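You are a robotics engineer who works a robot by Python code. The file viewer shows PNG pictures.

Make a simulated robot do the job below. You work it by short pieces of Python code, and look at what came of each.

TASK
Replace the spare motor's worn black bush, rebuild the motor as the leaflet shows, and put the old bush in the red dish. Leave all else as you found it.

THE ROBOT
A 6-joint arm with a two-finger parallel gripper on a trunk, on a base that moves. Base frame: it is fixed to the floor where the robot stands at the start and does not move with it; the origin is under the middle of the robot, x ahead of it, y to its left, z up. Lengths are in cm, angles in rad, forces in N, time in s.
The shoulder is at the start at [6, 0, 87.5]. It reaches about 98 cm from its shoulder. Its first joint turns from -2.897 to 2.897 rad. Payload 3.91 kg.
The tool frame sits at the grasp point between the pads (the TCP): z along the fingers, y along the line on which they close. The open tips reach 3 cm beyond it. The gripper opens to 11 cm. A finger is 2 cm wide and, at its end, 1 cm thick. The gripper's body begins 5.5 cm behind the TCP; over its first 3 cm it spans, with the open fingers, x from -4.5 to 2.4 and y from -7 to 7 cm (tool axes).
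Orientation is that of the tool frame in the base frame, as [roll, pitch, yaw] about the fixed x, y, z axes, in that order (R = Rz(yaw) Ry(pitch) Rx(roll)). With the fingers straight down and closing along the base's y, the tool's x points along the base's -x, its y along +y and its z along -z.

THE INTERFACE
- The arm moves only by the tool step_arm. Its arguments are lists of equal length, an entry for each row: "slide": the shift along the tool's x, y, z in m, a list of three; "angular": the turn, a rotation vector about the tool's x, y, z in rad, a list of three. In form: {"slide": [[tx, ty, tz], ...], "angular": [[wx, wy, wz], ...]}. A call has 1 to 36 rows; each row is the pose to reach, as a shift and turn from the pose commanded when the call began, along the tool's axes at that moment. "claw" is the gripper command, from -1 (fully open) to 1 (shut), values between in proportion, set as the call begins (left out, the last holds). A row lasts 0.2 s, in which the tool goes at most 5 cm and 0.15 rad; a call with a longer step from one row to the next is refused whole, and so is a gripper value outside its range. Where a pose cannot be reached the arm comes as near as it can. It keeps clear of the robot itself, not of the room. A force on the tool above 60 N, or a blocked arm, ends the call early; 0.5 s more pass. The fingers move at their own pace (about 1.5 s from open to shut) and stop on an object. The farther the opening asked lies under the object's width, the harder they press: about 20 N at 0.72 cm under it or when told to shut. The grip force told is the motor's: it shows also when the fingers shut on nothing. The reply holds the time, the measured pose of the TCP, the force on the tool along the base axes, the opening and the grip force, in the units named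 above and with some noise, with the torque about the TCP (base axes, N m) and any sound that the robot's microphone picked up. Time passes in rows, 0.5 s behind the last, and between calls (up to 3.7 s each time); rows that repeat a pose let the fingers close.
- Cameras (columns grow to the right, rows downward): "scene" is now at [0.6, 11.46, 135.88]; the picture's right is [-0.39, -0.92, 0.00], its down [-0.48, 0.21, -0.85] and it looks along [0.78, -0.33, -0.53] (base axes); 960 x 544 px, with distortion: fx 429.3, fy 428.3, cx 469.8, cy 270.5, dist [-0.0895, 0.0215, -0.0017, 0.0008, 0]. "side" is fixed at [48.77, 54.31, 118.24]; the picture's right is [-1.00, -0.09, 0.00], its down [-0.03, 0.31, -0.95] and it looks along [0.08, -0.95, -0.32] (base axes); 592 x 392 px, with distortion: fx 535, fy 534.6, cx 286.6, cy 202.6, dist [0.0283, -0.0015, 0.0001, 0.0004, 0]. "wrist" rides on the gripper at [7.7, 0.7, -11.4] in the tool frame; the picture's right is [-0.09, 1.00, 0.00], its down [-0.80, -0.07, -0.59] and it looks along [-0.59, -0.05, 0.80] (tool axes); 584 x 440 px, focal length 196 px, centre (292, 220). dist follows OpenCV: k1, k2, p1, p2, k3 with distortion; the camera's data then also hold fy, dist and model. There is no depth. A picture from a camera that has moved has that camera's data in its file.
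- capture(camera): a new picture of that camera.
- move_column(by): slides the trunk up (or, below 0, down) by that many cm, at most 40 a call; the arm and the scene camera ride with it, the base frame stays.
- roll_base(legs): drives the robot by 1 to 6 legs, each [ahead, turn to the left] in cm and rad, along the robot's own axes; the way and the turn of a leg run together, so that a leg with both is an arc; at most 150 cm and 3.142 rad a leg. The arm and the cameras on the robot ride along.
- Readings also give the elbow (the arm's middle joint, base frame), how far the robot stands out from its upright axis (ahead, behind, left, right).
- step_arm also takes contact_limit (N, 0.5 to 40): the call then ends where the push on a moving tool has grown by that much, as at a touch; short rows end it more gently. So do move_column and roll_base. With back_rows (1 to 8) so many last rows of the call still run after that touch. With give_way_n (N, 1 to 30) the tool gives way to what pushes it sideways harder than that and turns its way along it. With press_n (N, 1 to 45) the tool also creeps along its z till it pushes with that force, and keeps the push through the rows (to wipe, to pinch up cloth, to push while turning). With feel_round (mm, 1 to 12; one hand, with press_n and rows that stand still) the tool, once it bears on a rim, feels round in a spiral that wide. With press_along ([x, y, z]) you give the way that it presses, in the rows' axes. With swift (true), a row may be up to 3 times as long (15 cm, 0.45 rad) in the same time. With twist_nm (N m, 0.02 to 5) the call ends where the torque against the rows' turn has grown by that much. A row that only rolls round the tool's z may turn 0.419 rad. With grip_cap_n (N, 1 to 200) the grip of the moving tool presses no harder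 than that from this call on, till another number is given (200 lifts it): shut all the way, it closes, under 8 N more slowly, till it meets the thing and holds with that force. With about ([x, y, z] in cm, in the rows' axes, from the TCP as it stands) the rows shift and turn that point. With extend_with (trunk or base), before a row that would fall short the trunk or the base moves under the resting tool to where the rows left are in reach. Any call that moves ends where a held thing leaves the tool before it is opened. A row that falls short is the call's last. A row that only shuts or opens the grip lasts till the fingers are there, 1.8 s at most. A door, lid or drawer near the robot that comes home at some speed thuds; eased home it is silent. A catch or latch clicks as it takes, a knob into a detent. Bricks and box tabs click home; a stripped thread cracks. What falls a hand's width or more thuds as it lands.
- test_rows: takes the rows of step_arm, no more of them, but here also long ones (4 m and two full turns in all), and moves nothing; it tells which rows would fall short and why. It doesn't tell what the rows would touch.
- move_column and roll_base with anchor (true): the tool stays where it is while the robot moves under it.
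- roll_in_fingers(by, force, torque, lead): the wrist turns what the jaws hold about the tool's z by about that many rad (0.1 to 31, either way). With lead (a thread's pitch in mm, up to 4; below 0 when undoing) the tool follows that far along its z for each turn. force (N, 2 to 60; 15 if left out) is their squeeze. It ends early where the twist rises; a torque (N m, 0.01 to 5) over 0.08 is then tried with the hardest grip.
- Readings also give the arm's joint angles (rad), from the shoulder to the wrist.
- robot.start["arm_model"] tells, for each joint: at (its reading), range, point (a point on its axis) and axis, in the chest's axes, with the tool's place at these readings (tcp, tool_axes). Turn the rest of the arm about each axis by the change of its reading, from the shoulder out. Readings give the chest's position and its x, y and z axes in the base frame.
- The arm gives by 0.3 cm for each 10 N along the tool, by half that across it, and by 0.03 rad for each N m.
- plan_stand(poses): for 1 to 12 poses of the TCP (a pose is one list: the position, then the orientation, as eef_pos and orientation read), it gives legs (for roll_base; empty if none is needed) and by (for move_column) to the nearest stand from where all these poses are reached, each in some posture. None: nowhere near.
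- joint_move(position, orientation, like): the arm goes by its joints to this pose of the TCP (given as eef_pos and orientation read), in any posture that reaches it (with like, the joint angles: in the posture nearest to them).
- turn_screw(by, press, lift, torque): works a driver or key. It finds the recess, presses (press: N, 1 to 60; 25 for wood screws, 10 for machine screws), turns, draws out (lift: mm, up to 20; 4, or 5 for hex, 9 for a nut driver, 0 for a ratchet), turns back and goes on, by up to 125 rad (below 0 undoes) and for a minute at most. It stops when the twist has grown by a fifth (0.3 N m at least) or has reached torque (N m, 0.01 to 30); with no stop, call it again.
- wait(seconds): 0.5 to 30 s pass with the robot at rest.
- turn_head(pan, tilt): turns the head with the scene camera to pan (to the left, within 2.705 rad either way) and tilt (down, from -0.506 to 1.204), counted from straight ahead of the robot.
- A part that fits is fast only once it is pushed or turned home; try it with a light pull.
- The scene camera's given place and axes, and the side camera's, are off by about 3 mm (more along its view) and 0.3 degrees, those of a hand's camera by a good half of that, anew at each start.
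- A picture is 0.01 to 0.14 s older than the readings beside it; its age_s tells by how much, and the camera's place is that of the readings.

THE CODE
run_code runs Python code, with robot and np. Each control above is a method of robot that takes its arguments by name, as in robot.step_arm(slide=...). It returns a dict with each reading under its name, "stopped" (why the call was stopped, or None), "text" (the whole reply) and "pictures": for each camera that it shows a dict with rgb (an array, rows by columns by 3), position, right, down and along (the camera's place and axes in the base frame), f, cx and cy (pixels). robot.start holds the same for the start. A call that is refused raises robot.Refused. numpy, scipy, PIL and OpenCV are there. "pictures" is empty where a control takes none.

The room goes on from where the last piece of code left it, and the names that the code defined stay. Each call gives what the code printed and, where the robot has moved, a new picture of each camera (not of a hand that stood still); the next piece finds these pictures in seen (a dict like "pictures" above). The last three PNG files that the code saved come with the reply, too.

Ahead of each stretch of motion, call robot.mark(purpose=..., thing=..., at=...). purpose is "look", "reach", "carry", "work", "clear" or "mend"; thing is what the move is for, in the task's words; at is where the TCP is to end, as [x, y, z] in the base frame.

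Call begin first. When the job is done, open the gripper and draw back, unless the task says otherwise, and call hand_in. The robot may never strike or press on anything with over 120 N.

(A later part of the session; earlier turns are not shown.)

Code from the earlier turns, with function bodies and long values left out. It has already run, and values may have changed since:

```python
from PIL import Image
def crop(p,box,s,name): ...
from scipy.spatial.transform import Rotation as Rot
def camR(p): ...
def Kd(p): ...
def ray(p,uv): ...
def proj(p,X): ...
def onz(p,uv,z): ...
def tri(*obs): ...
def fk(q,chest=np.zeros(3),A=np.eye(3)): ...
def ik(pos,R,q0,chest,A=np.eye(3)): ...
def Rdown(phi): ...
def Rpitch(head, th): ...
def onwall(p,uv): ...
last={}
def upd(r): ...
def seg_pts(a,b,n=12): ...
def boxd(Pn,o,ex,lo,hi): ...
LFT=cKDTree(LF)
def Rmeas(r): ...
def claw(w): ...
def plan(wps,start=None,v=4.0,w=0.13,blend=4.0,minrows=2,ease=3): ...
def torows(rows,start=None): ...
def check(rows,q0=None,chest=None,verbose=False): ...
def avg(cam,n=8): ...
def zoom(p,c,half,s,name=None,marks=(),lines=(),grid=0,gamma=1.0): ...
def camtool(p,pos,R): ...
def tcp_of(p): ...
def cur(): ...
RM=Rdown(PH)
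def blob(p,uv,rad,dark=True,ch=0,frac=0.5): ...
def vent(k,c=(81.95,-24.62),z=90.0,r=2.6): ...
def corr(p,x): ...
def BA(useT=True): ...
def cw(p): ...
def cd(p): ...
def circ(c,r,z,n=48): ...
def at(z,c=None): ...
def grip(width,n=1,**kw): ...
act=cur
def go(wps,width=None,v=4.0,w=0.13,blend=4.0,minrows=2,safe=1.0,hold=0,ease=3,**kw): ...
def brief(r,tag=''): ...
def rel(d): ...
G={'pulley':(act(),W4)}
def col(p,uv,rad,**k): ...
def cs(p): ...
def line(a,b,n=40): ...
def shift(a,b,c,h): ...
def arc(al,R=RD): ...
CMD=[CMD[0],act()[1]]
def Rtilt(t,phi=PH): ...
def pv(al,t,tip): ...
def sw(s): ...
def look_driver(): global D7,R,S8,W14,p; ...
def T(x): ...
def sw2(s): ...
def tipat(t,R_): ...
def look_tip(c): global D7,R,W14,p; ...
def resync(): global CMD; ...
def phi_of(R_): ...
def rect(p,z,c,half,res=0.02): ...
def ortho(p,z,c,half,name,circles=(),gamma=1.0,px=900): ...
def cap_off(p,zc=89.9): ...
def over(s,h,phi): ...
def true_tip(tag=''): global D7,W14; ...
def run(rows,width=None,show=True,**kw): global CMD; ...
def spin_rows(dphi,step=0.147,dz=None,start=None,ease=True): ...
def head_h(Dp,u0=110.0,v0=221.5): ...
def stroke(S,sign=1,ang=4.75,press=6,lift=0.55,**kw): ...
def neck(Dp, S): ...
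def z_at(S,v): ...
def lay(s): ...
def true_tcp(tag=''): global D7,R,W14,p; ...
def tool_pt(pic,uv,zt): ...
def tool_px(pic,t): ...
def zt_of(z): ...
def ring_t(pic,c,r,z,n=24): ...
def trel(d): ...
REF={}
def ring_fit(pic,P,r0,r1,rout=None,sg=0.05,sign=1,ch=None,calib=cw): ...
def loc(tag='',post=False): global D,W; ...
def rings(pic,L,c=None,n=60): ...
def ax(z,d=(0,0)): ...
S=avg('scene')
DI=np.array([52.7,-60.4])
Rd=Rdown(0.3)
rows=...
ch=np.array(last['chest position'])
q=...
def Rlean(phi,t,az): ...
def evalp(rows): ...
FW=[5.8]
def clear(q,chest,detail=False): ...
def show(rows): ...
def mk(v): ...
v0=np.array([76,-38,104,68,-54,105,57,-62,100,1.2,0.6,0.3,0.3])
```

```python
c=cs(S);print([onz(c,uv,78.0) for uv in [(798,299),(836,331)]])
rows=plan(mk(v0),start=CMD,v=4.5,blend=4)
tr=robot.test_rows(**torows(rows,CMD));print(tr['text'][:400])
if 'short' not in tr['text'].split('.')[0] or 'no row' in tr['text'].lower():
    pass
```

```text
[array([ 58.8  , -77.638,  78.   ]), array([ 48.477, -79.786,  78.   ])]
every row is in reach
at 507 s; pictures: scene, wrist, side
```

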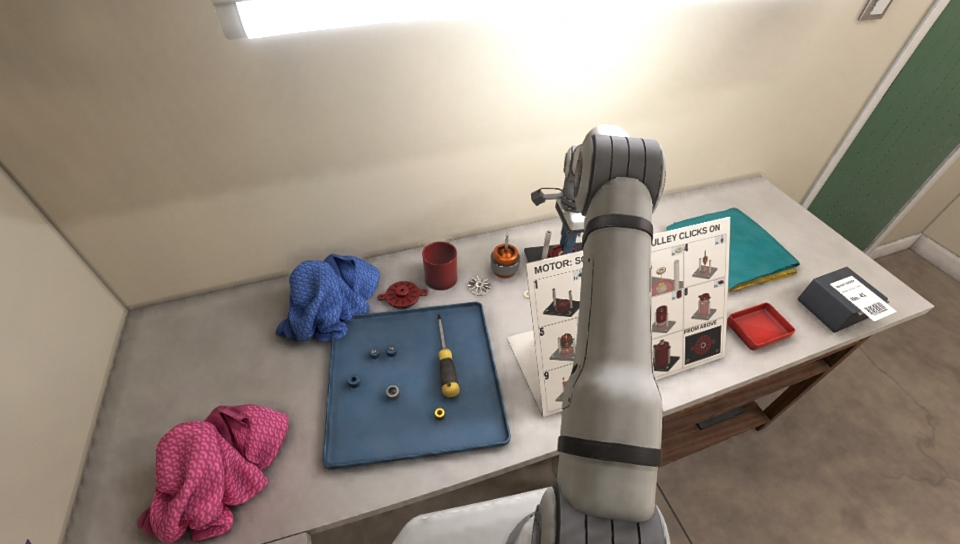

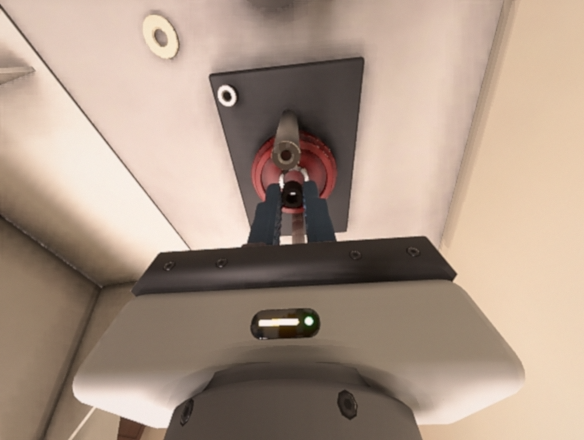

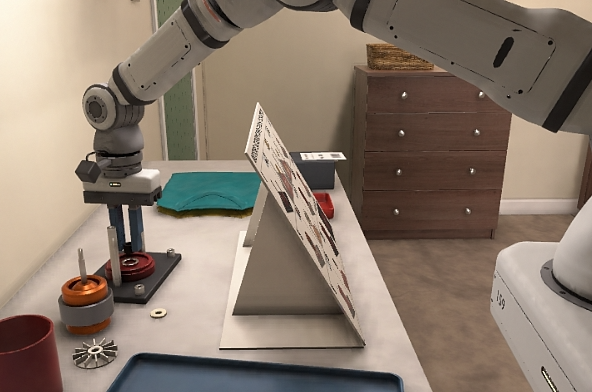

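```python
r=run(rows)
W=avg('wrist');S=avg('scene')
zoom(S,(760,310),60,8,'s.png',grid=10)
```

```text
time_s: 511.8 | eef_pos: [52.79, -60.11, 84.64] | orientation: [3.138, 0.0, 0.299] | force: [0.1, -0.4, -0.5] | moment: [0.03, -0.02, 0.0] | grip_width: 1.68 | grip_force: 20.0 | chest position: [11.45, 0.06, 107.84]
   act [ 52.601 -60.227  84.634] act-cmd [-0.099  0.173  0.134] [-0.004 -0.002  0.   ]
s.png origin 700 250 scale 8
at 512 s; pictures: scene, wrist, side, s.png
```

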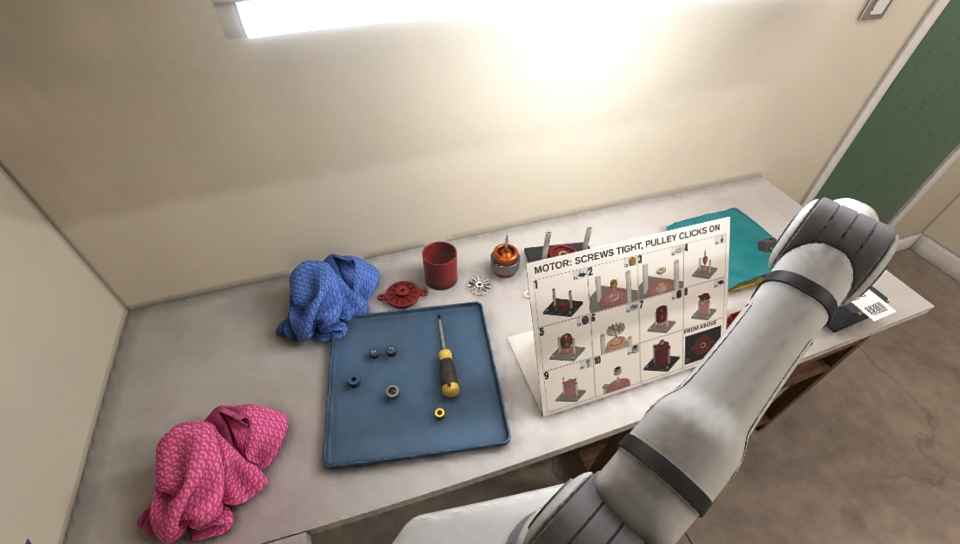

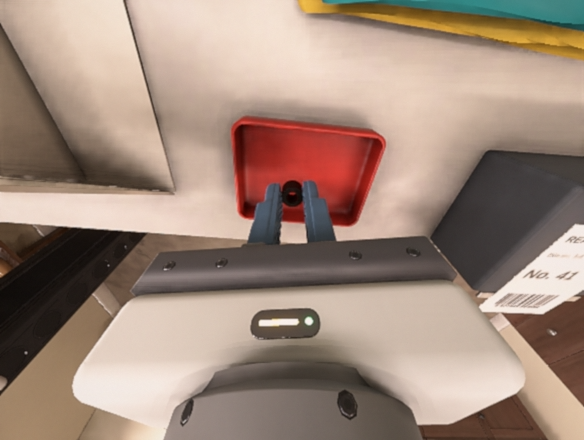

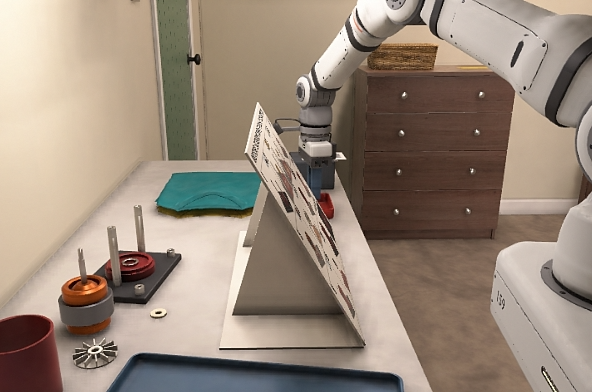

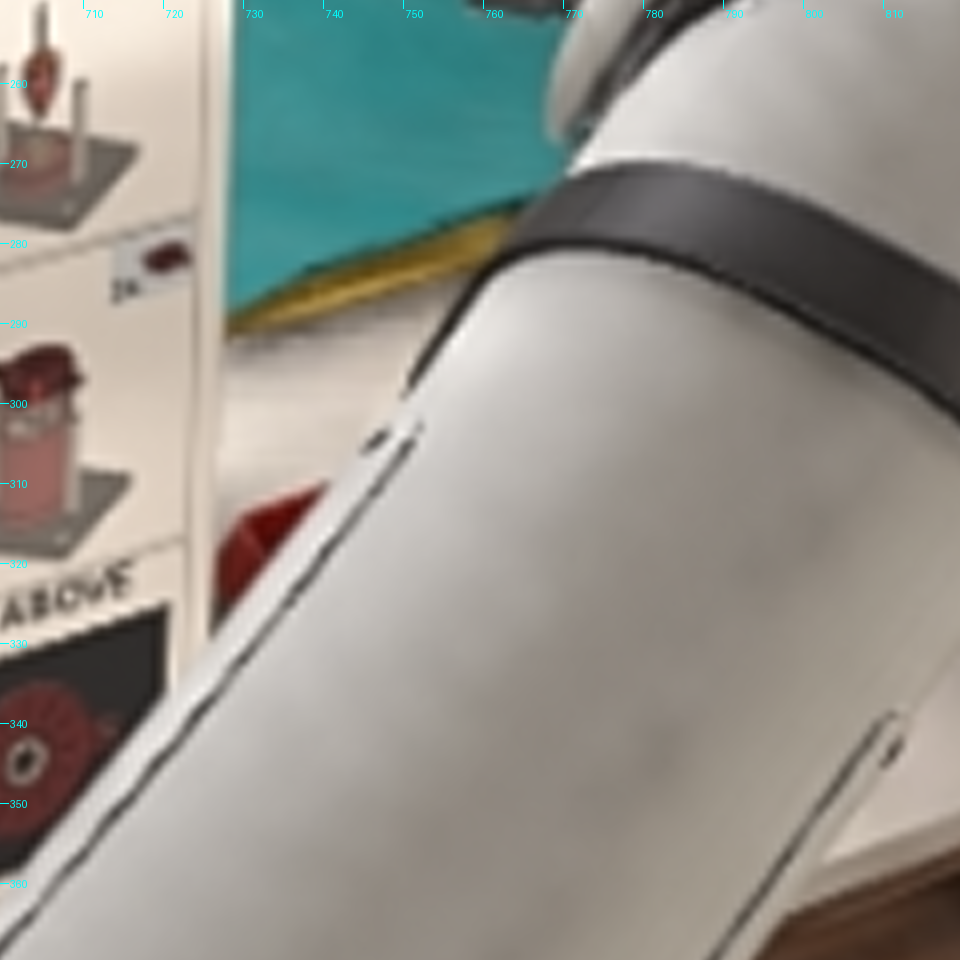

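```python
cs_=[tool_pt(W,uv,zt_of(80.6)) for uv in [(233,118),(387,132),(356,226),(239,220)]];cc=np.mean(cs_,0);print(cs_,cc)
r=go([trel([cc[0],cc[1],1.9]),trel([cc[0],cc[1],2.2])],v=0.7,ease=2,blend=0.3,contact_limit=3)
if not r['stopped']:
    r=go([rel([0,0,-1.0])],v=0.2,ease=1,contact_limit=2.5)
robot.mark(purpose='clear',thing='worn black bush',at=list(np.round(CMD[0]+[0,0,6],1)))
grip(2.8)
W=avg('wrist');zoom(W,(292,185),60,8,'w.png')
```

```text
[array([ 5.775, -3.669,  4.037]), array([3.896, 7.327, 4.037]), array([-4.791,  6.009,  4.037]), array([-3.07 , -5.445,  4.037])] [0.452 1.055 4.037]
{'leaflet': 4.68, 'lamp': 24.9, 'shelf': 28.85, 'wall': 38.24, 'err': 0.0, 'dq': 0.02, 'q4max': 1.07, 'q7': (1.8, 1.8), 'n': 6}
 time_s: 513.6 | eef_pos: [53.46, -61.1, 82.22] | orientation: [3.138, 0.0, 0.299] | force: [0.1, 0.7, -0.1] | moment: [-0.01, -0.04, -0.01] | grip_width: 1.68 | grip_force: 20.2 | chest position: [11.45, 0.06, 107.84]
   act [ 53.352 -61.065  82.39 ] act-cmd [-0.092  0.21   0.09 ] [-0.005 -0.002  0.002]
{'leaflet': 4.49, 'lamp': 26.04, 'shelf': 30.26, 'wall': 38.24, 'err': 0.0, 'dq': 0.0, 'q4max': 0.99, 'q7': (1.8, 1.8), 'n': 6}
 time_s: 515.0 | eef_pos: [53.52, -61.08, 81.98] | orientation: [3.138, 0.0, 0.299] | force: [-0.6, 0.0, 0.9] | moment: [0.0, -0.01, -0.01] | grip_width: 1.68 | grip_force: 19.7 | chest position: [11.44, 0.07, 107.84] | stopped in row 4: the force on the tool changed by as much as was asked; the commanded pose now lies on the row's line, as far along as the tool got
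   act [ 53.392 -61.012  82.047] act-cmd [-0.053  0.263  0.747] [-0.006 -0.002 -0.   ]
   cmd on line [ 53.444 -61.275  82.012]
 time_s: 515.6 | eef_pos: [53.53, -61.03, 81.99] | orientation: [3.138, 0.0, 0.299] | force: [-0.9, 0.1, -1.2] | mean force: [0.24, 0.03, 0.32] | moment: [0.03, 0.05, -0.03] | grip_width: 2.82 | grip_force: 0.2 | chest position: [11.44, 0.06, 107.84]
   at [ 53.399 -60.96   82.058]
w.png origin 232 125 scale 8
at 516 s; pictures: scene, wrist, side, w.png
```

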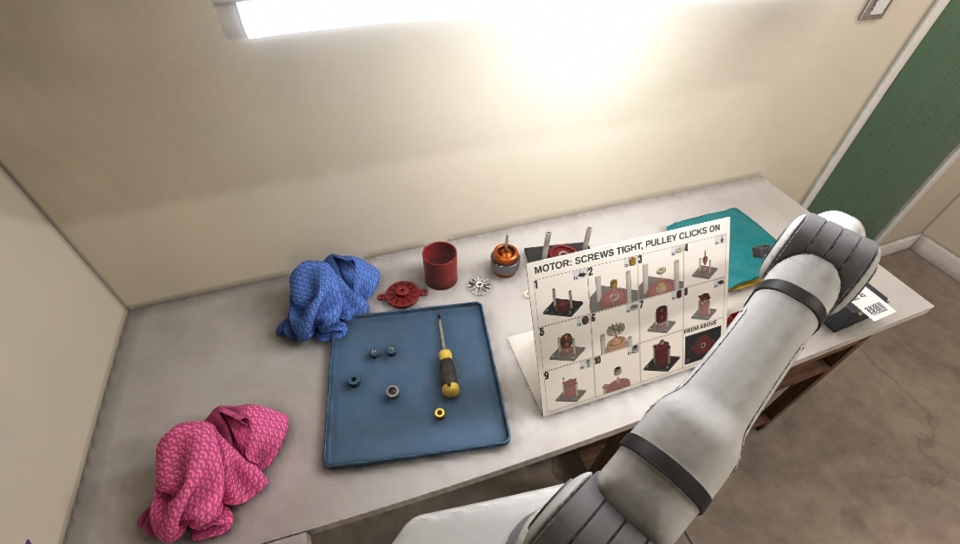

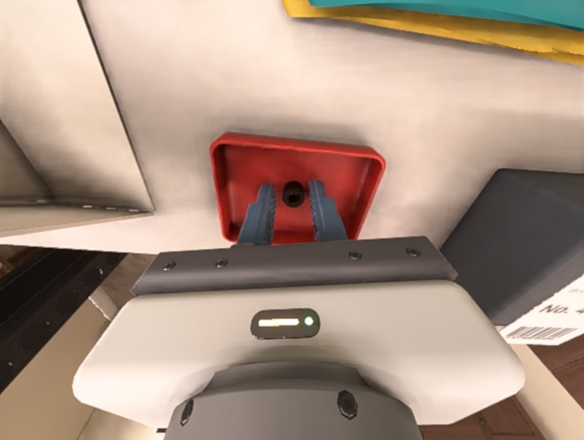

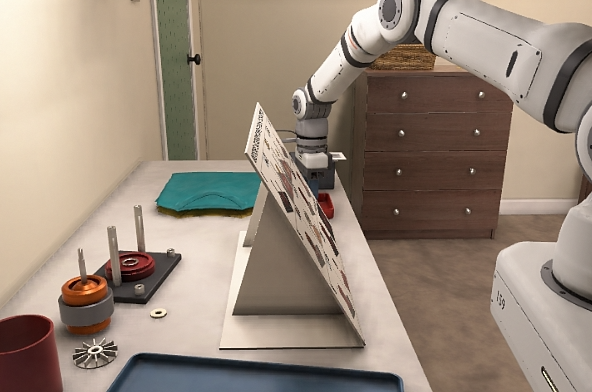

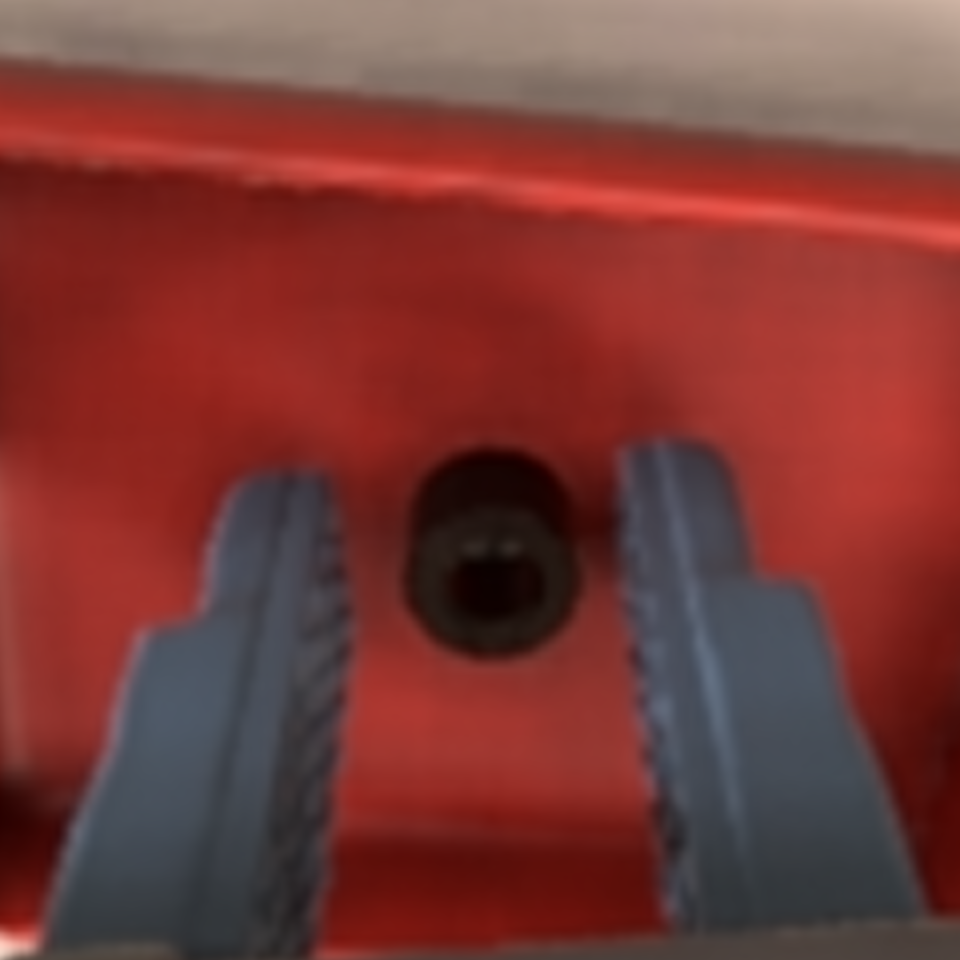

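```python
S=avg('scene');c=cs(S)
ortho(c,79.85,(50,11.5),7,'s.png',circles=[((47.9,11.5),0.88)])
FW[0]=2.2
NB=np.array([47.9,11.5]);Rb=Rdown(2.2)
wps=[rel([0,0,6]),(np.array([47,-55,96.]),Rdown(0.6)),(np.array([43,-25,99.]),Rdown(1.4)),(np.array([45,3,95.]),Rdown(2.1)),(at(89,NB),Rb),(at(85.5,NB),Rb)]
rows=plan(wps,start=CMD,v=4.7,blend=5);show(rows)
print(robot.test_rows(**torows(rows,CMD))['text'][:400])
```

```text
[ 53.444 -61.275  83.251] {'leaflet': 4.89, 'lamp': 25.7, 'shelf': 29.86, 'wall': 38.24, 'part': 5} [1.04 1.15 1.   0.99 1.8 ] 0.0
[ 53.397 -61.229  86.01 ] {'leaflet': 5.6, 'lamp': 24.9, 'shelf': 28.87, 'wall': 38.28, 'part': 5} [1.04 1.11 1.01 1.03 1.8 ] 0.0
[ 52.159 -60.023  89.572] {'leaflet': 6.78, 'lamp': 23.68, 'shelf': 27.14, 'wall': 39.49, 'part': 5} [1.05 1.01 1.11 1.02 1.74] 0.0
[ 49.687 -57.616  92.669] {'leaflet': 5.61, 'lamp': 23.13, 'shelf': 25.83, 'wall': 41.99, 'part': 6} [1.06 0.88 1.28 0.98 1.61] 0.0
[ 47.631 -54.693  95.149] {'leaflet': 6.59, 'lamp': 23.26, 'shelf': 25.24, 'wall': 44.13, 'part': 6} [1.07 0.76 1.44 0.95 1.48] 0.0
[ 46.448 -50.766  96.408] {'leaflet': 7.42, 'lamp': 23.11, 'shelf': 24.83, 'wall': 45.42, 'part': 7} [1.05 0.66 1.6  0.89 1.38] 0.0
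[ 45.826 -46.193  96.881] {'leaflet': 6.95, 'lamp': 22.61, 'shelf': 24.53, 'wall': 46.19, 'part': 7} [1.02 0.56 1.75 0.83 1.29] 0.0
[ 45.214 -41.608  97.339] {'leaflet': 7.16, 'lamp': 22.27, 'shelf': 24.58, 'wall': 47.04, 'part': 7} [0.98 0.47 1.9  0.77 1.2 ] 0.0
[ 44.603 -37.024  97.798] {'leaflet': 7.39, 'lamp': 22.07, 'shelf': 24.94, 'wall': 47.25, 'part': 7} [0.94 0.39 2.03 0.73 1.12] 0.0
[ 43.992 -32.439  98.256] {'leaflet': 7.64, 'lamp': 21.98, 'shelf': 24.94, 'wall': 47.01, 'part': 7} [0.89 0.3  2.15 0.69 1.05] 0.0
[ 43.425 -27.854  98.661] {'leaflet': 7.87, 'lamp': 21.97, 'shelf': 25.02, 'wall': 46.79, 'part': 7} [0.82 0.22 2.26 0.66 1.  ] 0.0
[ 43.23  -23.267  98.626] {'leaflet': 7.59, 'lamp': 21.89, 'shelf': 25.04, 'wall': 46.27, 'part': 7} [0.74 0.16 2.36 0.63 0.96] 0.0
[ 43.452 -18.678  98.097] {'leaflet': 6.7, 'lamp': 21.67, 'shelf': 24.92, 'wall': 45.41, 'part': 7} [0.62 0.11 2.44 0.59 0.96] 0.0
[ 43.779 -14.088  97.441] {'leaflet': 5.69, 'lamp': 21.42, 'shelf': 24.73, 'wall': 44.5, 'part': 7} [0.49 0.09 2.5  0.56 0.98] 0.0
[44.107 -9.499 96.786] {'leaflet': 4.71, 'lamp': 21.13, 'shelf': 24.49, 'wall': 43.67, 'part': 7} [0.34 0.07 2.55 0.52 1.01] 0.0
[44.435 -4.909 96.13 ] {'leaflet': 4.35, 'lamp': 20.77, 'shelf': 24.11, 'wall': 42.9, 'part': 7} [0.18 0.07 2.58 0.49 1.06] 0.0
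[44.79  -0.346 95.419] {'leaflet': 6.76, 'lamp': 20.24, 'shelf': 23.54, 'wall': 42.17, 'part': 5} [0.01 0.09 2.59 0.46 1.11] 0.0
[45.482  3.874 93.999] {'leaflet': 9.74, 'lamp': 19.31, 'shelf': 22.38, 'wall': 41.17, 'part': 5} [-0.14  0.15  2.57  0.42  1.17] 0.0
[46.593  7.67  91.703] {'leaflet': 11.76, 'lamp': 17.74, 'shelf': 20.26, 'wall': 39.73, 'part': 5} [-0.26  0.26  2.53  0.35  1.24] 0.0
[47.701 10.916 89.199] {'leaflet': 12.95, 'lamp': 16.0, 'shelf': 16.89, 'wall': 38.35, 'part': 5} [-0.34  0.36  2.48  0.3   1.29] 0.0
[47.9   11.5   86.739] {'leaflet': 12.77, 'lamp': 13.94, 'shelf': 14.54, 'wall': 38.1, 'part': 5} [-0.36  0.44  2.47  0.23  1.3 ] 0.0
[47.9 11.5 85.5] {'leaflet': 12.52, 'lamp': 12.66, 'shelf': 13.51, 'wall': 38.1, 'part': 5} [-0.36  0.48  2.47  0.19  1.3 ] 0.0
would fall short: row 16, 17, 18 (row 16: joint 3 at its end (1 is at the shoulder); short by 2.3 cm and 0.052 rad; another posture of the arm reaches the last pose; with extend_with the robot looks for a place from which the rows are in reach)
at 516 s; pictures: scene, wrist, side, s.png
```

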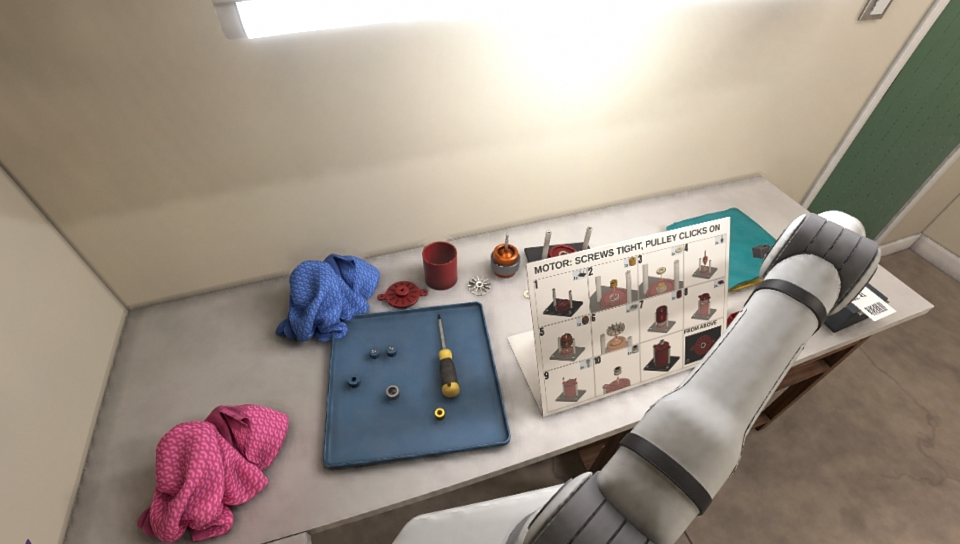

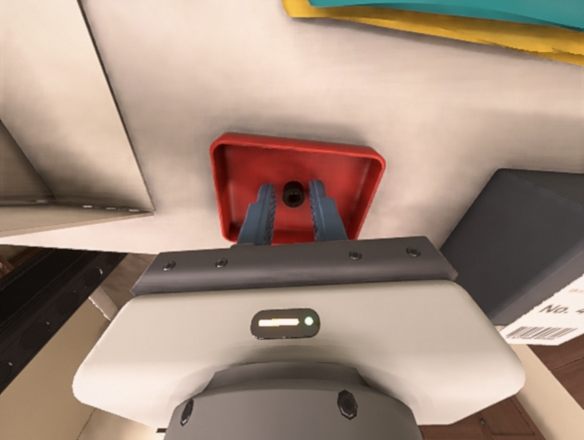

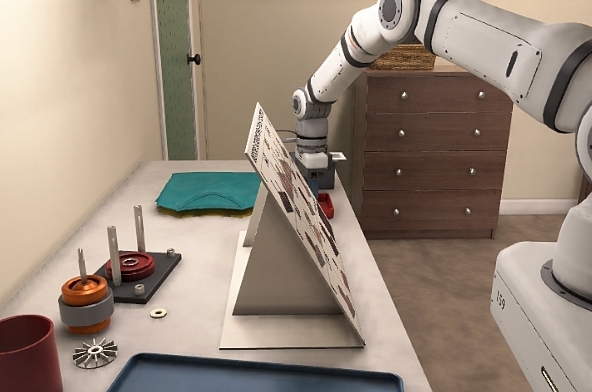

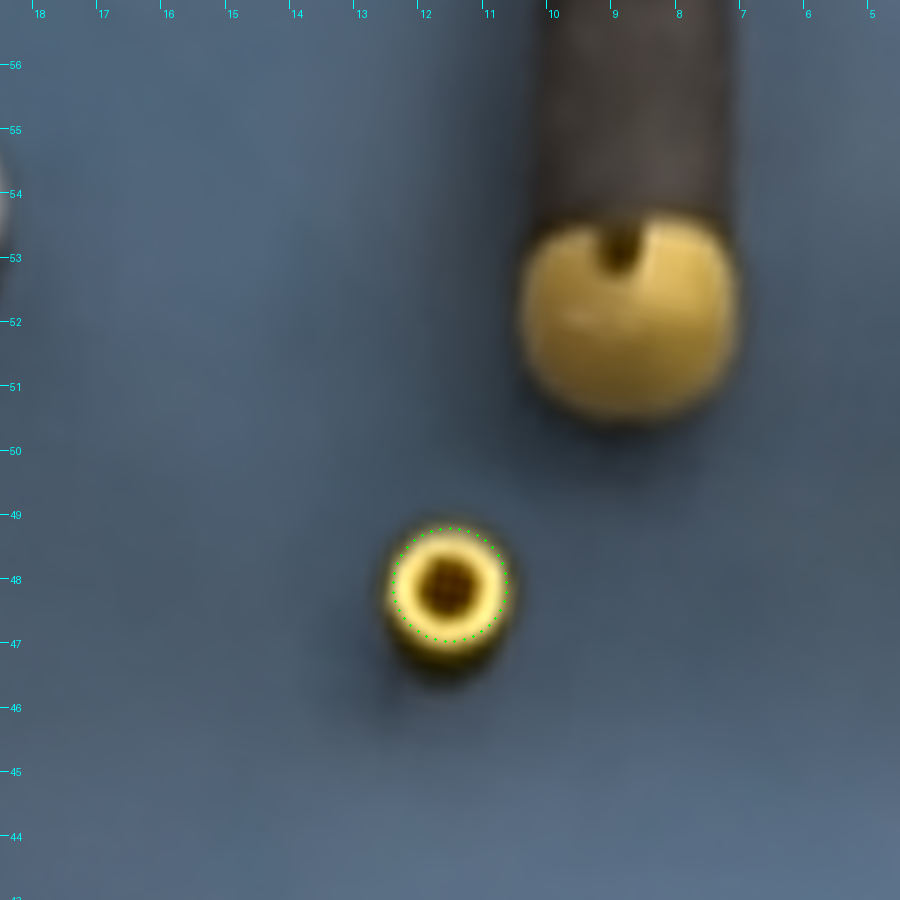

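```python
wps=[rel([0,0,6]),(np.array([47.5,-55,97.]),Rdown(0.6)),(np.array([46.5,-25,102.]),Rdown(1.5)),(np.array([49,-3,103.]),Rdown(2.1)),(np.array([48.7,10,97.]),Rb),(at(90,NB),Rb),(at(85.3,NB),Rb)]
rows=plan(wps,start=CMD,v=4.7,blend=5);show(rows)
print(robot.test_rows(**torows(rows,CMD))['text'][:400])
```

```text
[ 53.444 -61.275  83.239] {'leaflet': 4.89, 'lamp': 25.71, 'shelf': 29.86, 'wall': 38.24, 'part': 5} [1.04 1.15 1.   0.99 1.8 ] 0.0
[ 53.405 -61.234  85.977] {'leaflet': 5.59, 'lamp': 24.91, 'shelf': 28.88, 'wall': 38.28, 'part': 5} [1.04 1.11 1.01 1.03 1.8 ] 0.0
[ 52.335 -60.104  89.645] {'leaflet': 6.73, 'lamp': 23.67, 'shelf': 27.15, 'wall': 39.32, 'part': 5} [1.05 1.01 1.1  1.03 1.74] 0.0
[ 50.162 -57.81   92.974] {'leaflet': 5.65, 'lamp': 23.02, 'shelf': 25.76, 'wall': 41.51, 'part': 6} [1.06 0.88 1.26 1.   1.62] 0.0
[ 48.328 -55.157  95.834] {'leaflet': 6.46, 'lamp': 23.07, 'shelf': 25.11, 'wall': 43.43, 'part': 6} [1.06 0.77 1.4  0.97 1.5 ] 0.0
[ 47.431 -51.624  97.502] {'leaflet': 7.65, 'lamp': 22.34, 'shelf': 24.63, 'wall': 44.47, 'part': 7} [1.05 0.67 1.54 0.94 1.4 ] 0.0
[ 47.247 -47.421  98.263] {'leaflet': 6.53, 'lamp': 21.5, 'shelf': 24.2, 'wall': 44.86, 'part': 7} [1.01 0.58 1.68 0.88 1.3 ] 0.0
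[ 47.106 -43.178  98.97 ] {'leaflet': 6.5, 'lamp': 20.78, 'shelf': 24.09, 'wall': 45.32, 'part': 7} [0.97 0.49 1.8  0.84 1.22] 0.0
[ 46.965 -38.936  99.677] {'leaflet': 6.46, 'lamp': 20.15, 'shelf': 23.54, 'wall': 45.11, 'part': 7} [0.92 0.41 1.92 0.81 1.14] 0.0
[ 46.823 -34.693 100.384] {'leaflet': 6.46, 'lamp': 19.6, 'shelf': 23.07, 'wall': 44.43, 'part': 7} [0.87 0.33 2.02 0.78 1.06] 0.0
[ 46.682 -30.45  101.092] {'leaflet': 6.48, 'lamp': 19.09, 'shelf': 22.69, 'wall': 43.81, 'part': 7} [0.81 0.26 2.12 0.77 1.  ] 0.0
[ 46.638 -26.16  101.725] {'leaflet': 6.43, 'lamp': 18.56, 'shelf': 22.33, 'wall': 43.17, 'part': 7} [0.73 0.18 2.2  0.76 0.95] 0.0
[ 46.892 -21.722 102.133] {'leaflet': 6.01, 'lamp': 17.91, 'shelf': 21.88, 'wall': 42.3, 'part': 7} [0.64 0.12 2.27 0.75 0.92] 0.0
[ 47.39  -17.165 102.356] {'leaflet': 5.3, 'lamp': 17.13, 'shelf': 21.35, 'wall': 41.24, 'part': 7} [0.52 0.07 2.32 0.75 0.91] 0.0
[ 47.909 -12.597 102.564] {'leaflet': 4.62, 'lamp': 16.35, 'shelf': 20.81, 'wall': 40.25, 'part': 7} [0.39 0.03 2.36 0.74 0.91] 0.0
[ 48.428  -8.03  102.771] {'leaflet': 3.94, 'lamp': 15.59, 'shelf': 20.23, 'wall': 39.33, 'part': 7} [0.26 0.01 2.39 0.75 0.92] 0.0
[ 48.81   -3.549 102.502] {'leaflet': 4.59, 'lamp': 15.35, 'shelf': 19.91, 'wall': 38.63, 'part': 7} [0.11 0.   2.4  0.74 0.94] 0.0
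[ 48.908   0.752 101.25 ] {'leaflet': 7.47, 'lamp': 15.67, 'shelf': 20.1, 'wall': 38.13, 'part': 7} [-0.02  0.03  2.42  0.7   1.03] 0.0
[48.817  4.932 99.339] {'leaflet': 10.36, 'lamp': 16.2, 'shelf': 20.36, 'wall': 37.83, 'part': 5} [-0.15  0.08  2.43  0.63  1.13] 0.0
[48.678  8.776 97.148] {'leaflet': 12.9, 'lamp': 16.54, 'shelf': 20.33, 'wall': 37.61, 'part': 5} [-0.27  0.14  2.43  0.56  1.22] 0.0
[48.298 10.754 93.482] {'leaflet': 13.62, 'lamp': 16.77, 'shelf': 19.93, 'wall': 37.79, 'part': 5} [-0.33  0.24  2.45  0.44  1.28] 0.0
[47.932 11.441 89.28 ] {'leaflet': 13.26, 'lamp': 15.89, 'shelf': 16.85, 'wall': 38.08, 'part': 5} [-0.36  0.36  2.47  0.31  1.3 ] 0.0
[47.9   11.5   86.527] {'leaflet': 12.72, 'lamp': 13.72, 'shelf': 14.35, 'wall': 38.1, 'part': 5} [-0.36  0.45  2.47  0.22  1.3 ] 0.0
[47.9 11.5 85.3] {'leaflet': 12.48, 'lamp': 12.46, 'shelf': 13.35, 'wall': 38.1, 'part': 5} [-0.36  0.49  2.47  0.19  1.3 ] 0.0
every row is in reach
at 516 s; pictures: scene, wrist, side
```

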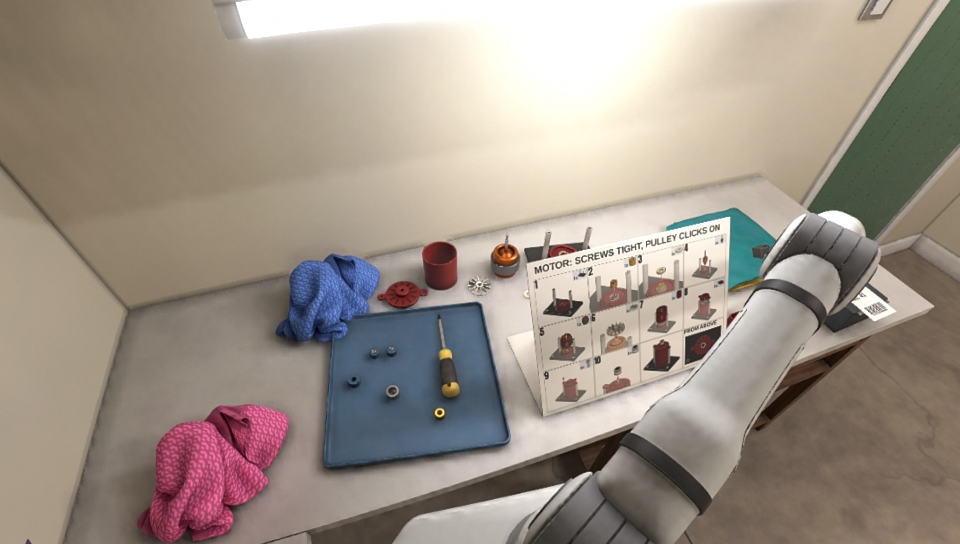

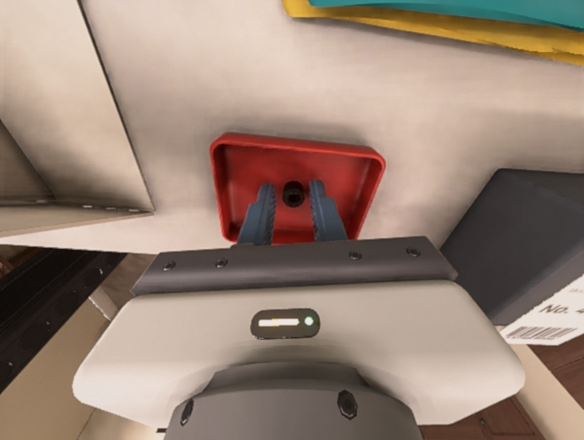

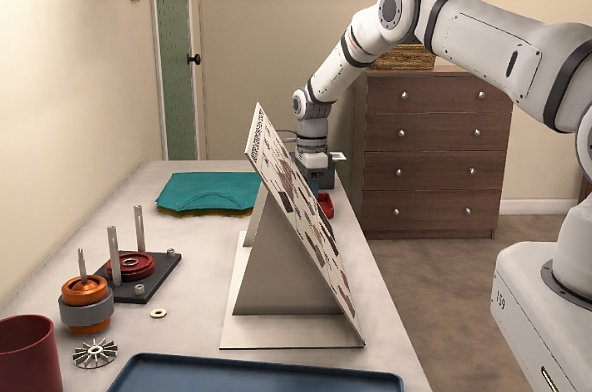

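```python
rr=rows+plan([(at(81.9,NB),Rb)],start=rows[-1],v=1)
print(robot.test_rows(**torows(rr,CMD))['text'][:300]);print(check(rr))
robot.mark(purpose='reach',thing='new brass bush',at=[47.9,11.5,81.95])
r=run(rows,width=2.9)
W=avg('wrist');S=avg('scene');print(last['joint angles'])
zt=zt_of(79.85);p,R=act()
o,s=ring_fit(W,at(79.85,NB),0.45,0.88,ch=[1,1,-1.5]);print(o,s,R.T@(at(79.85,NB+o)-p))
zoom(W,(292,185),40,12,'w.png',grid=10,lines=[ring_t(W,(0,0),0.88,zt)]+rings(cw(W),[(0.88,79.85),(0.88,78.35)],NB+o,30))
zoom(S,(760,320),45,10,'s.png',grid=10)
```

```text
every row is in reach
{'leaflet': 3.94, 'lamp': 9.25, 'shelf': 11.17, 'wall': 37.61, 'err': 0.0, 'dq': 0.16, 'q4max': 2.47, 'q7': (0.91, 1.8), 'n': 30}
 time_s: 520.9 | eef_pos: [47.99, 11.85, 85.28] | orientation: [3.14, 0.001, 2.194] | force: [-0.4, -0.1, 0.8] | moment: [0.0, 0.0, 0.0] | grip_width: 2.89 | grip_force: 0.0 | chest position: [11.43, 0.06, 107.84]
   act [47.899 11.717 85.188] act-cmd [-0.001  0.217 -0.112] [-0.    -0.004 -0.002]
[-0.368, 0.49, 0.0, 2.466, -0.007, 0.182, 1.321]
[-0.134  0.158] 0.865 [ 0.044 -0.16   5.337]
w.png origin 252 145 scale 12
s.png origin 715 275 scale 10
at 521 s; pictures: scene, wrist, side, w.png, s.png
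```

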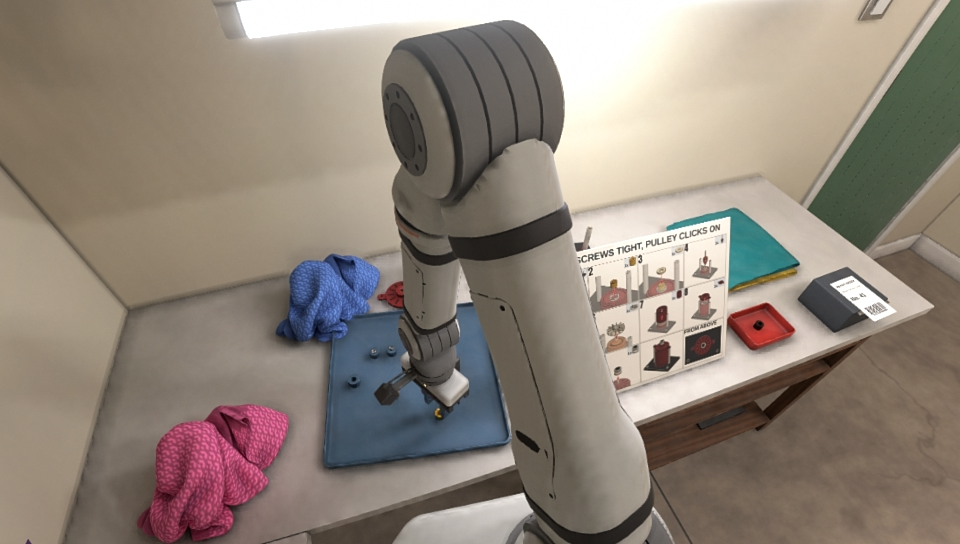

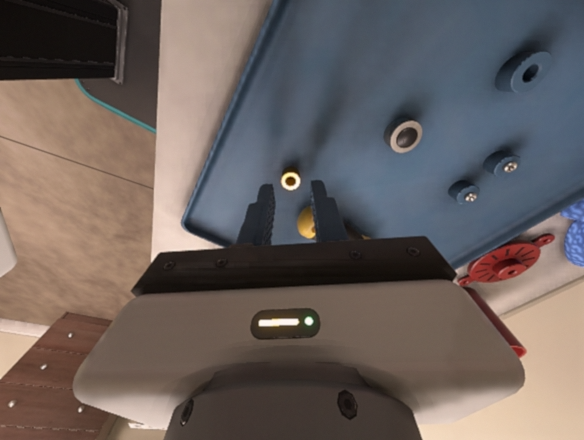

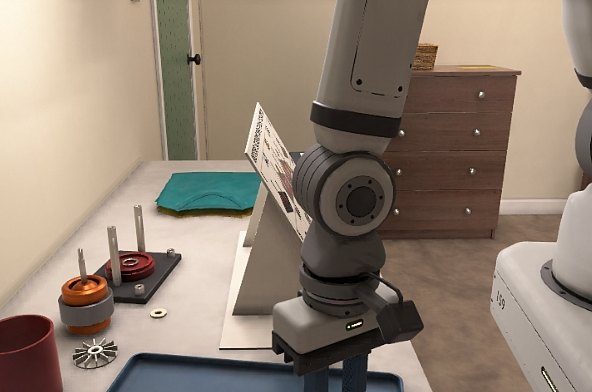

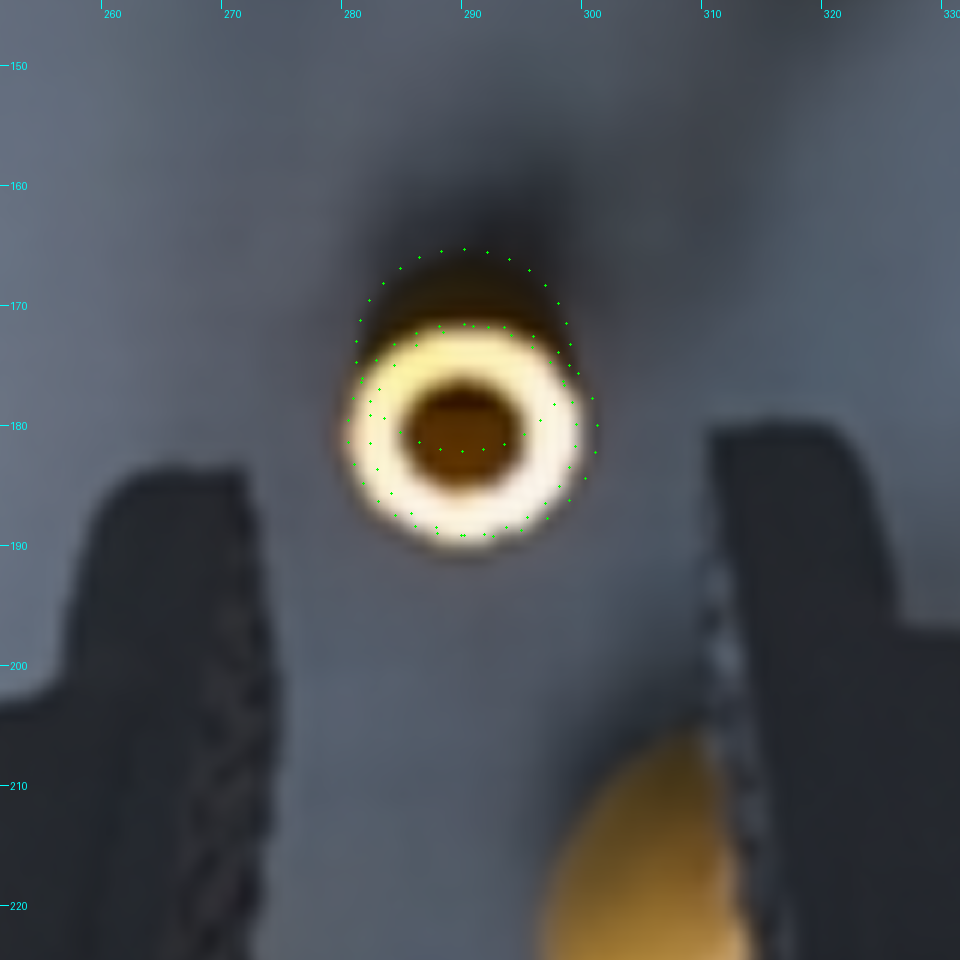

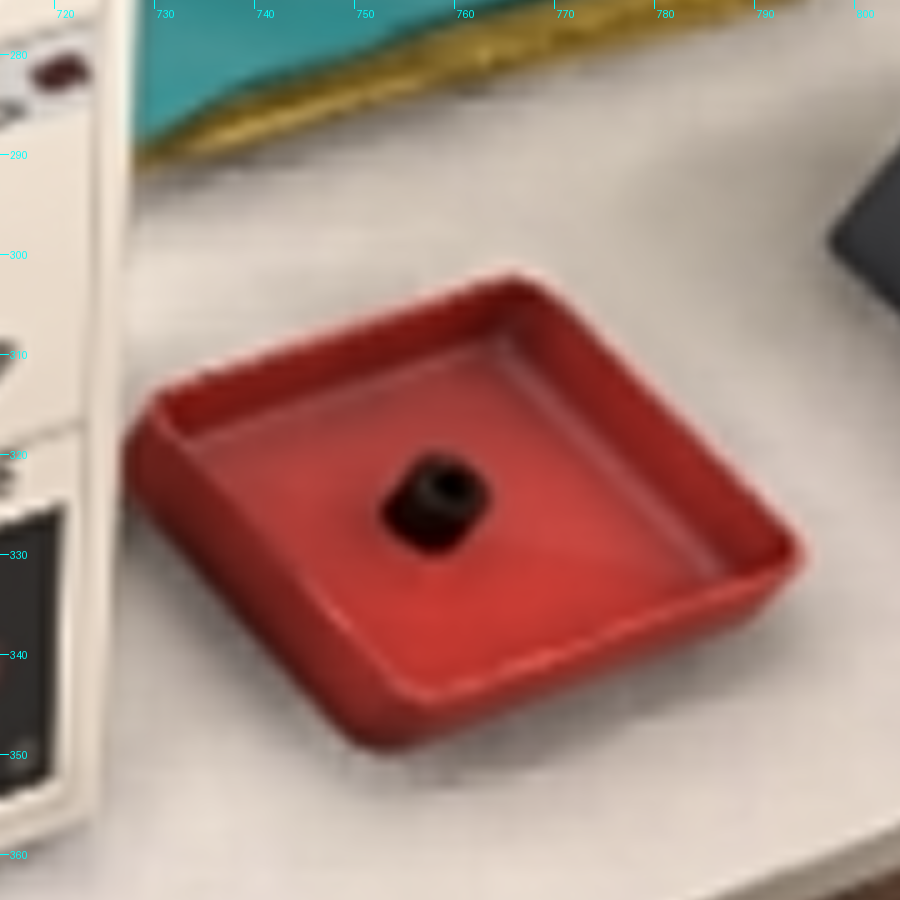

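```python
r=go([trel([0.02,-0.14,3.25])],v=0.8,ease=2,width=2.6,contact_limit=3)
assert not r['stopped']
r=grip(0)
W=avg('wrist');G['newbush']=(act(),W,list(CMD))
a=zoom(W,(292,195),25,10,gamma=0.7,grid=10);b=zoom(REF['bush_up'][0],(292,195),25,10,gamma=0.5,grid=10)
im=Image.new('RGB',(1000,500));im.paste(a,(0,0));im.paste(b,(500,0));im.save('w.png')
```

```text
{'leaflet': 11.93, 'lamp': 9.41, 'shelf': 11.27, 'wall': 38.11, 'err': 0.0, 'dq': 0.02, 'q4max': 2.47, 'q7': (1.3, 1.3), 'n': 6}
 time_s: 522.8 | eef_pos: [47.94, 11.67, 81.94] | orientation: [3.14, 0.001, 2.194] | force: [0.3, -0.2, -0.7] | moment: [0.03, -0.02, 0.01] | grip_width: 2.6 | grip_force: 0.0 | chest position: [11.46, 0.06, 107.84]
   act [47.773 11.679 81.984] act-cmd [-0.002  0.246 -0.066] [-0.001 -0.005 -0.002]
 time_s: 523.5 | eef_pos: [47.78, 11.67, 82.01] | orientation: [3.14, 0.001, 2.194] | force: [0.2, -0.2, 0.2] | mean force: [0.05, -0.06, -0.13] | moment: [0.02, 0.02, -0.01] | grip_width: 1.69 | grip_force: 20.6 | chest position: [11.44, 0.07, 107.84]
   at [47.825 11.774 81.88 ]
at 524 s; pictures: scene, wrist, side, w.png
```

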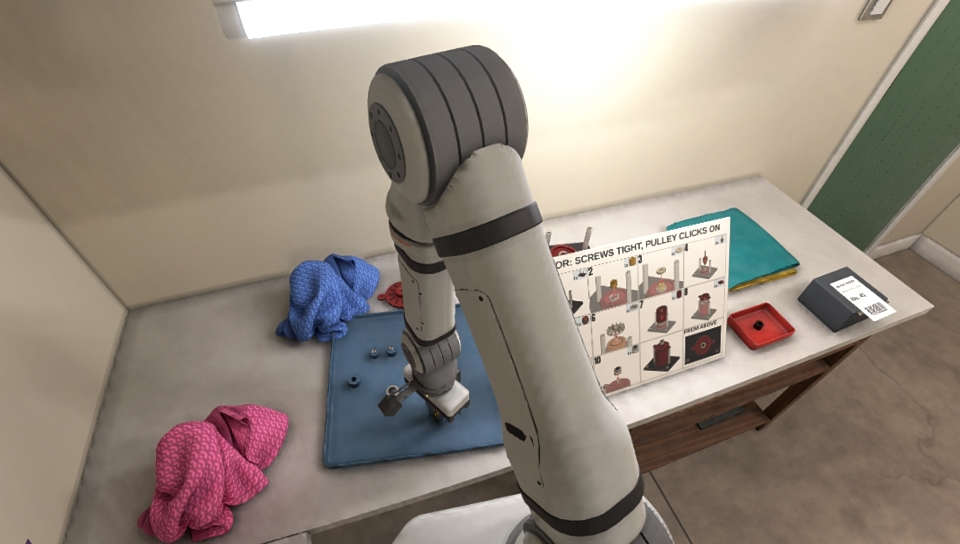

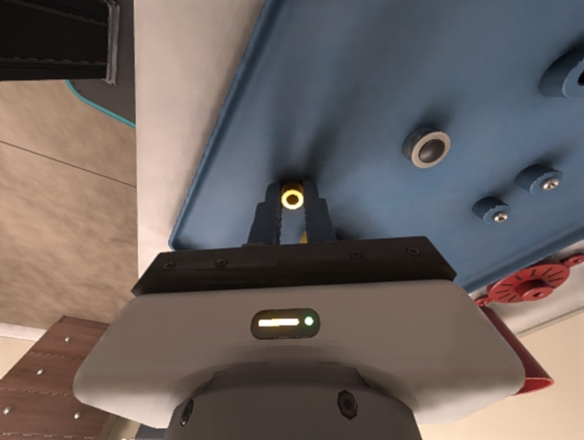

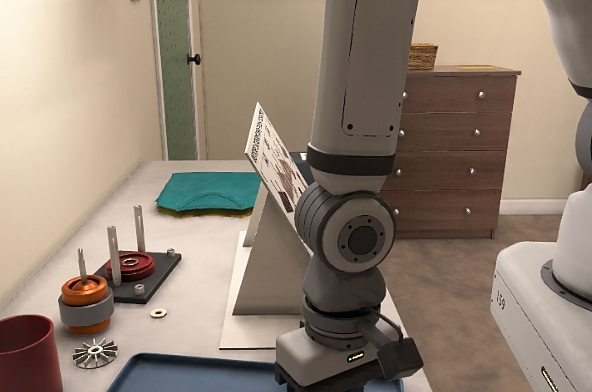

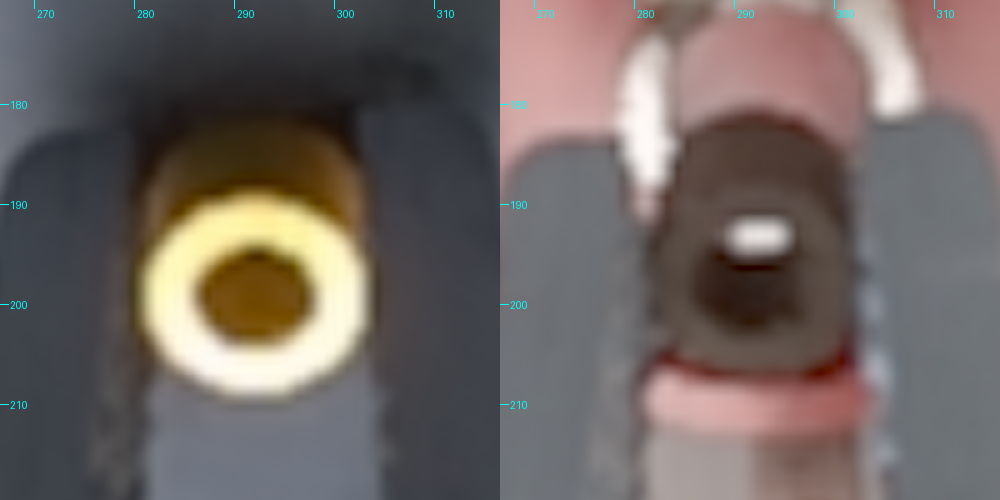

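```python
FW[0]=1.6
robot.mark(purpose='carry',thing='new brass bush',at=[82.0,-24.6,84.15])
wps=[rel([0,0,5]),(np.array([54,12,92.]),Rdown(2.1)),(np.array([72,5,96.]),Rdown(1.75)),(np.array([79,-16,96.]),RM),ax(94.5,(-0.3,0.3)),ax(91),ax(86.4,(0.06,0.08))]
rows=plan(wps,start=CMD,v=4.5,blend=4);show(rows)
```

```text
[47.775 11.434 83.207] {'leaflet': 12.11, 'lamp': 10.43, 'shelf': 11.9, 'wall': 38.23, 'part': 5} [-0.36  0.55  2.47  0.12  1.3 ] 0.0
[47.899 11.445 85.75 ] {'leaflet': 12.52, 'lamp': 12.92, 'shelf': 13.7, 'wall': 38.11, 'part': 5} [-0.36  0.47  2.47  0.2   1.3 ] 0.0
[49.969 11.633 88.795] {'leaflet': 12.56, 'lamp': 14.67, 'shelf': 15.55, 'wall': 35.95, 'part': 5} [-0.34  0.4   2.41  0.32  1.32] 0.0
[53.44  11.674 91.227] {'leaflet': 11.93, 'lamp': 13.46, 'shelf': 16.0, 'wall': 32.39, 'part': 5} [-0.31  0.38  2.31  0.44  1.34] 0.0
[57.211 10.746 92.707] {'leaflet': 10.45, 'lamp': 11.72, 'shelf': 15.29, 'wall': 28.63, 'part': 5} [-0.26  0.4   2.21  0.53  1.37] 0.0
[61.169  9.212 93.593] {'leaflet': 8.7, 'lamp': 9.92, 'shelf': 13.92, 'wall': 24.77, 'part': 5} [-0.21  0.44  2.09  0.6   1.39] 0.0
[65.129  7.672 94.473] {'leaflet': 7.55, 'lamp': 8.3, 'shelf': 12.67, 'wall': 20.93, 'part': 5} [-0.16  0.49  1.97  0.68  1.42] 0.0
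[69.065  6.107 95.345] {'leaflet': 7.54, 'lamp': 7.0, 'shelf': 11.44, 'wall': 17.15, 'part': 5} [-0.12  0.54  1.84  0.76  1.45] 0.0
[72.061  3.607 95.897] {'leaflet': 7.57, 'lamp': 6.29, 'shelf': 10.66, 'wall': 14.43, 'part': 5} [-0.06  0.59  1.74  0.81  1.47] 0.0
[73.736 -0.208 96.   ] {'leaflet': 6.93, 'lamp': 6.19, 'shelf': 10.38, 'wall': 13.2, 'part': 5} [0.   0.62 1.68 0.84 1.44] 0.0
[75.108 -4.325 96.   ] {'leaflet': 7.35, 'lamp': 6.24, 'shelf': 10.3, 'wall': 12.3, 'part': 5} [0.08 0.65 1.63 0.87 1.42] 0.0
[76.48  -8.441 96.   ] {'leaflet': 8.31, 'lamp': 6.5, 'shelf': 10.39, 'wall': 11.42, 'part': 5} [0.14 0.69 1.55 0.9  1.4 ] 0.0
[ 77.852 -12.558  95.999] {'leaflet': 9.29, 'lamp': 6.96, 'shelf': 10.72, 'wall': 10.54, 'part': 5} [0.21 0.73 1.47 0.94 1.38] 0.0
[ 79.192 -16.665  95.771] {'leaflet': 10.24, 'lamp': 7.35, 'shelf': 11.38, 'wall': 9.7, 'part': 5} [0.26 0.79 1.37 0.99 1.36] 0.0
[ 80.478 -20.756  95.165] {'leaflet': 11.14, 'lamp': 7.95, 'shelf': 12.54, 'wall': 8.87, 'part': 5} [0.32 0.85 1.25 1.04 1.31] 0.0
[ 81.621 -24.318  93.941] {'leaflet': 12.03, 'lamp': 9.15, 'shelf': 14.21, 'wall': 8.13, 'part': 5} [0.36 0.93 1.14 1.07 1.26] 0.0
[ 81.958 -24.819  90.159] {'leaflet': 10.2, 'lamp': 10.25, 'shelf': 15.65, 'wall': 7.85, 'part': 2} [0.37 0.99 1.12 1.03 1.26] 0.0
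[ 82.001 -24.786  87.557] {'leaflet': 8.61, 'lamp': 11.05, 'shelf': 16.62, 'wall': 7.8, 'part': 2} [0.37 1.03 1.12 0.99 1.26] 0.0
[ 82.016 -24.766  86.4  ] {'leaflet': 7.92, 'lamp': 11.46, 'shelf': 17.09, 'wall': 7.79, 'part': 2} [0.37 1.05 1.12 0.97 1.26] 0.0
at 524 s; pictures: none, as the robot has not moved
```

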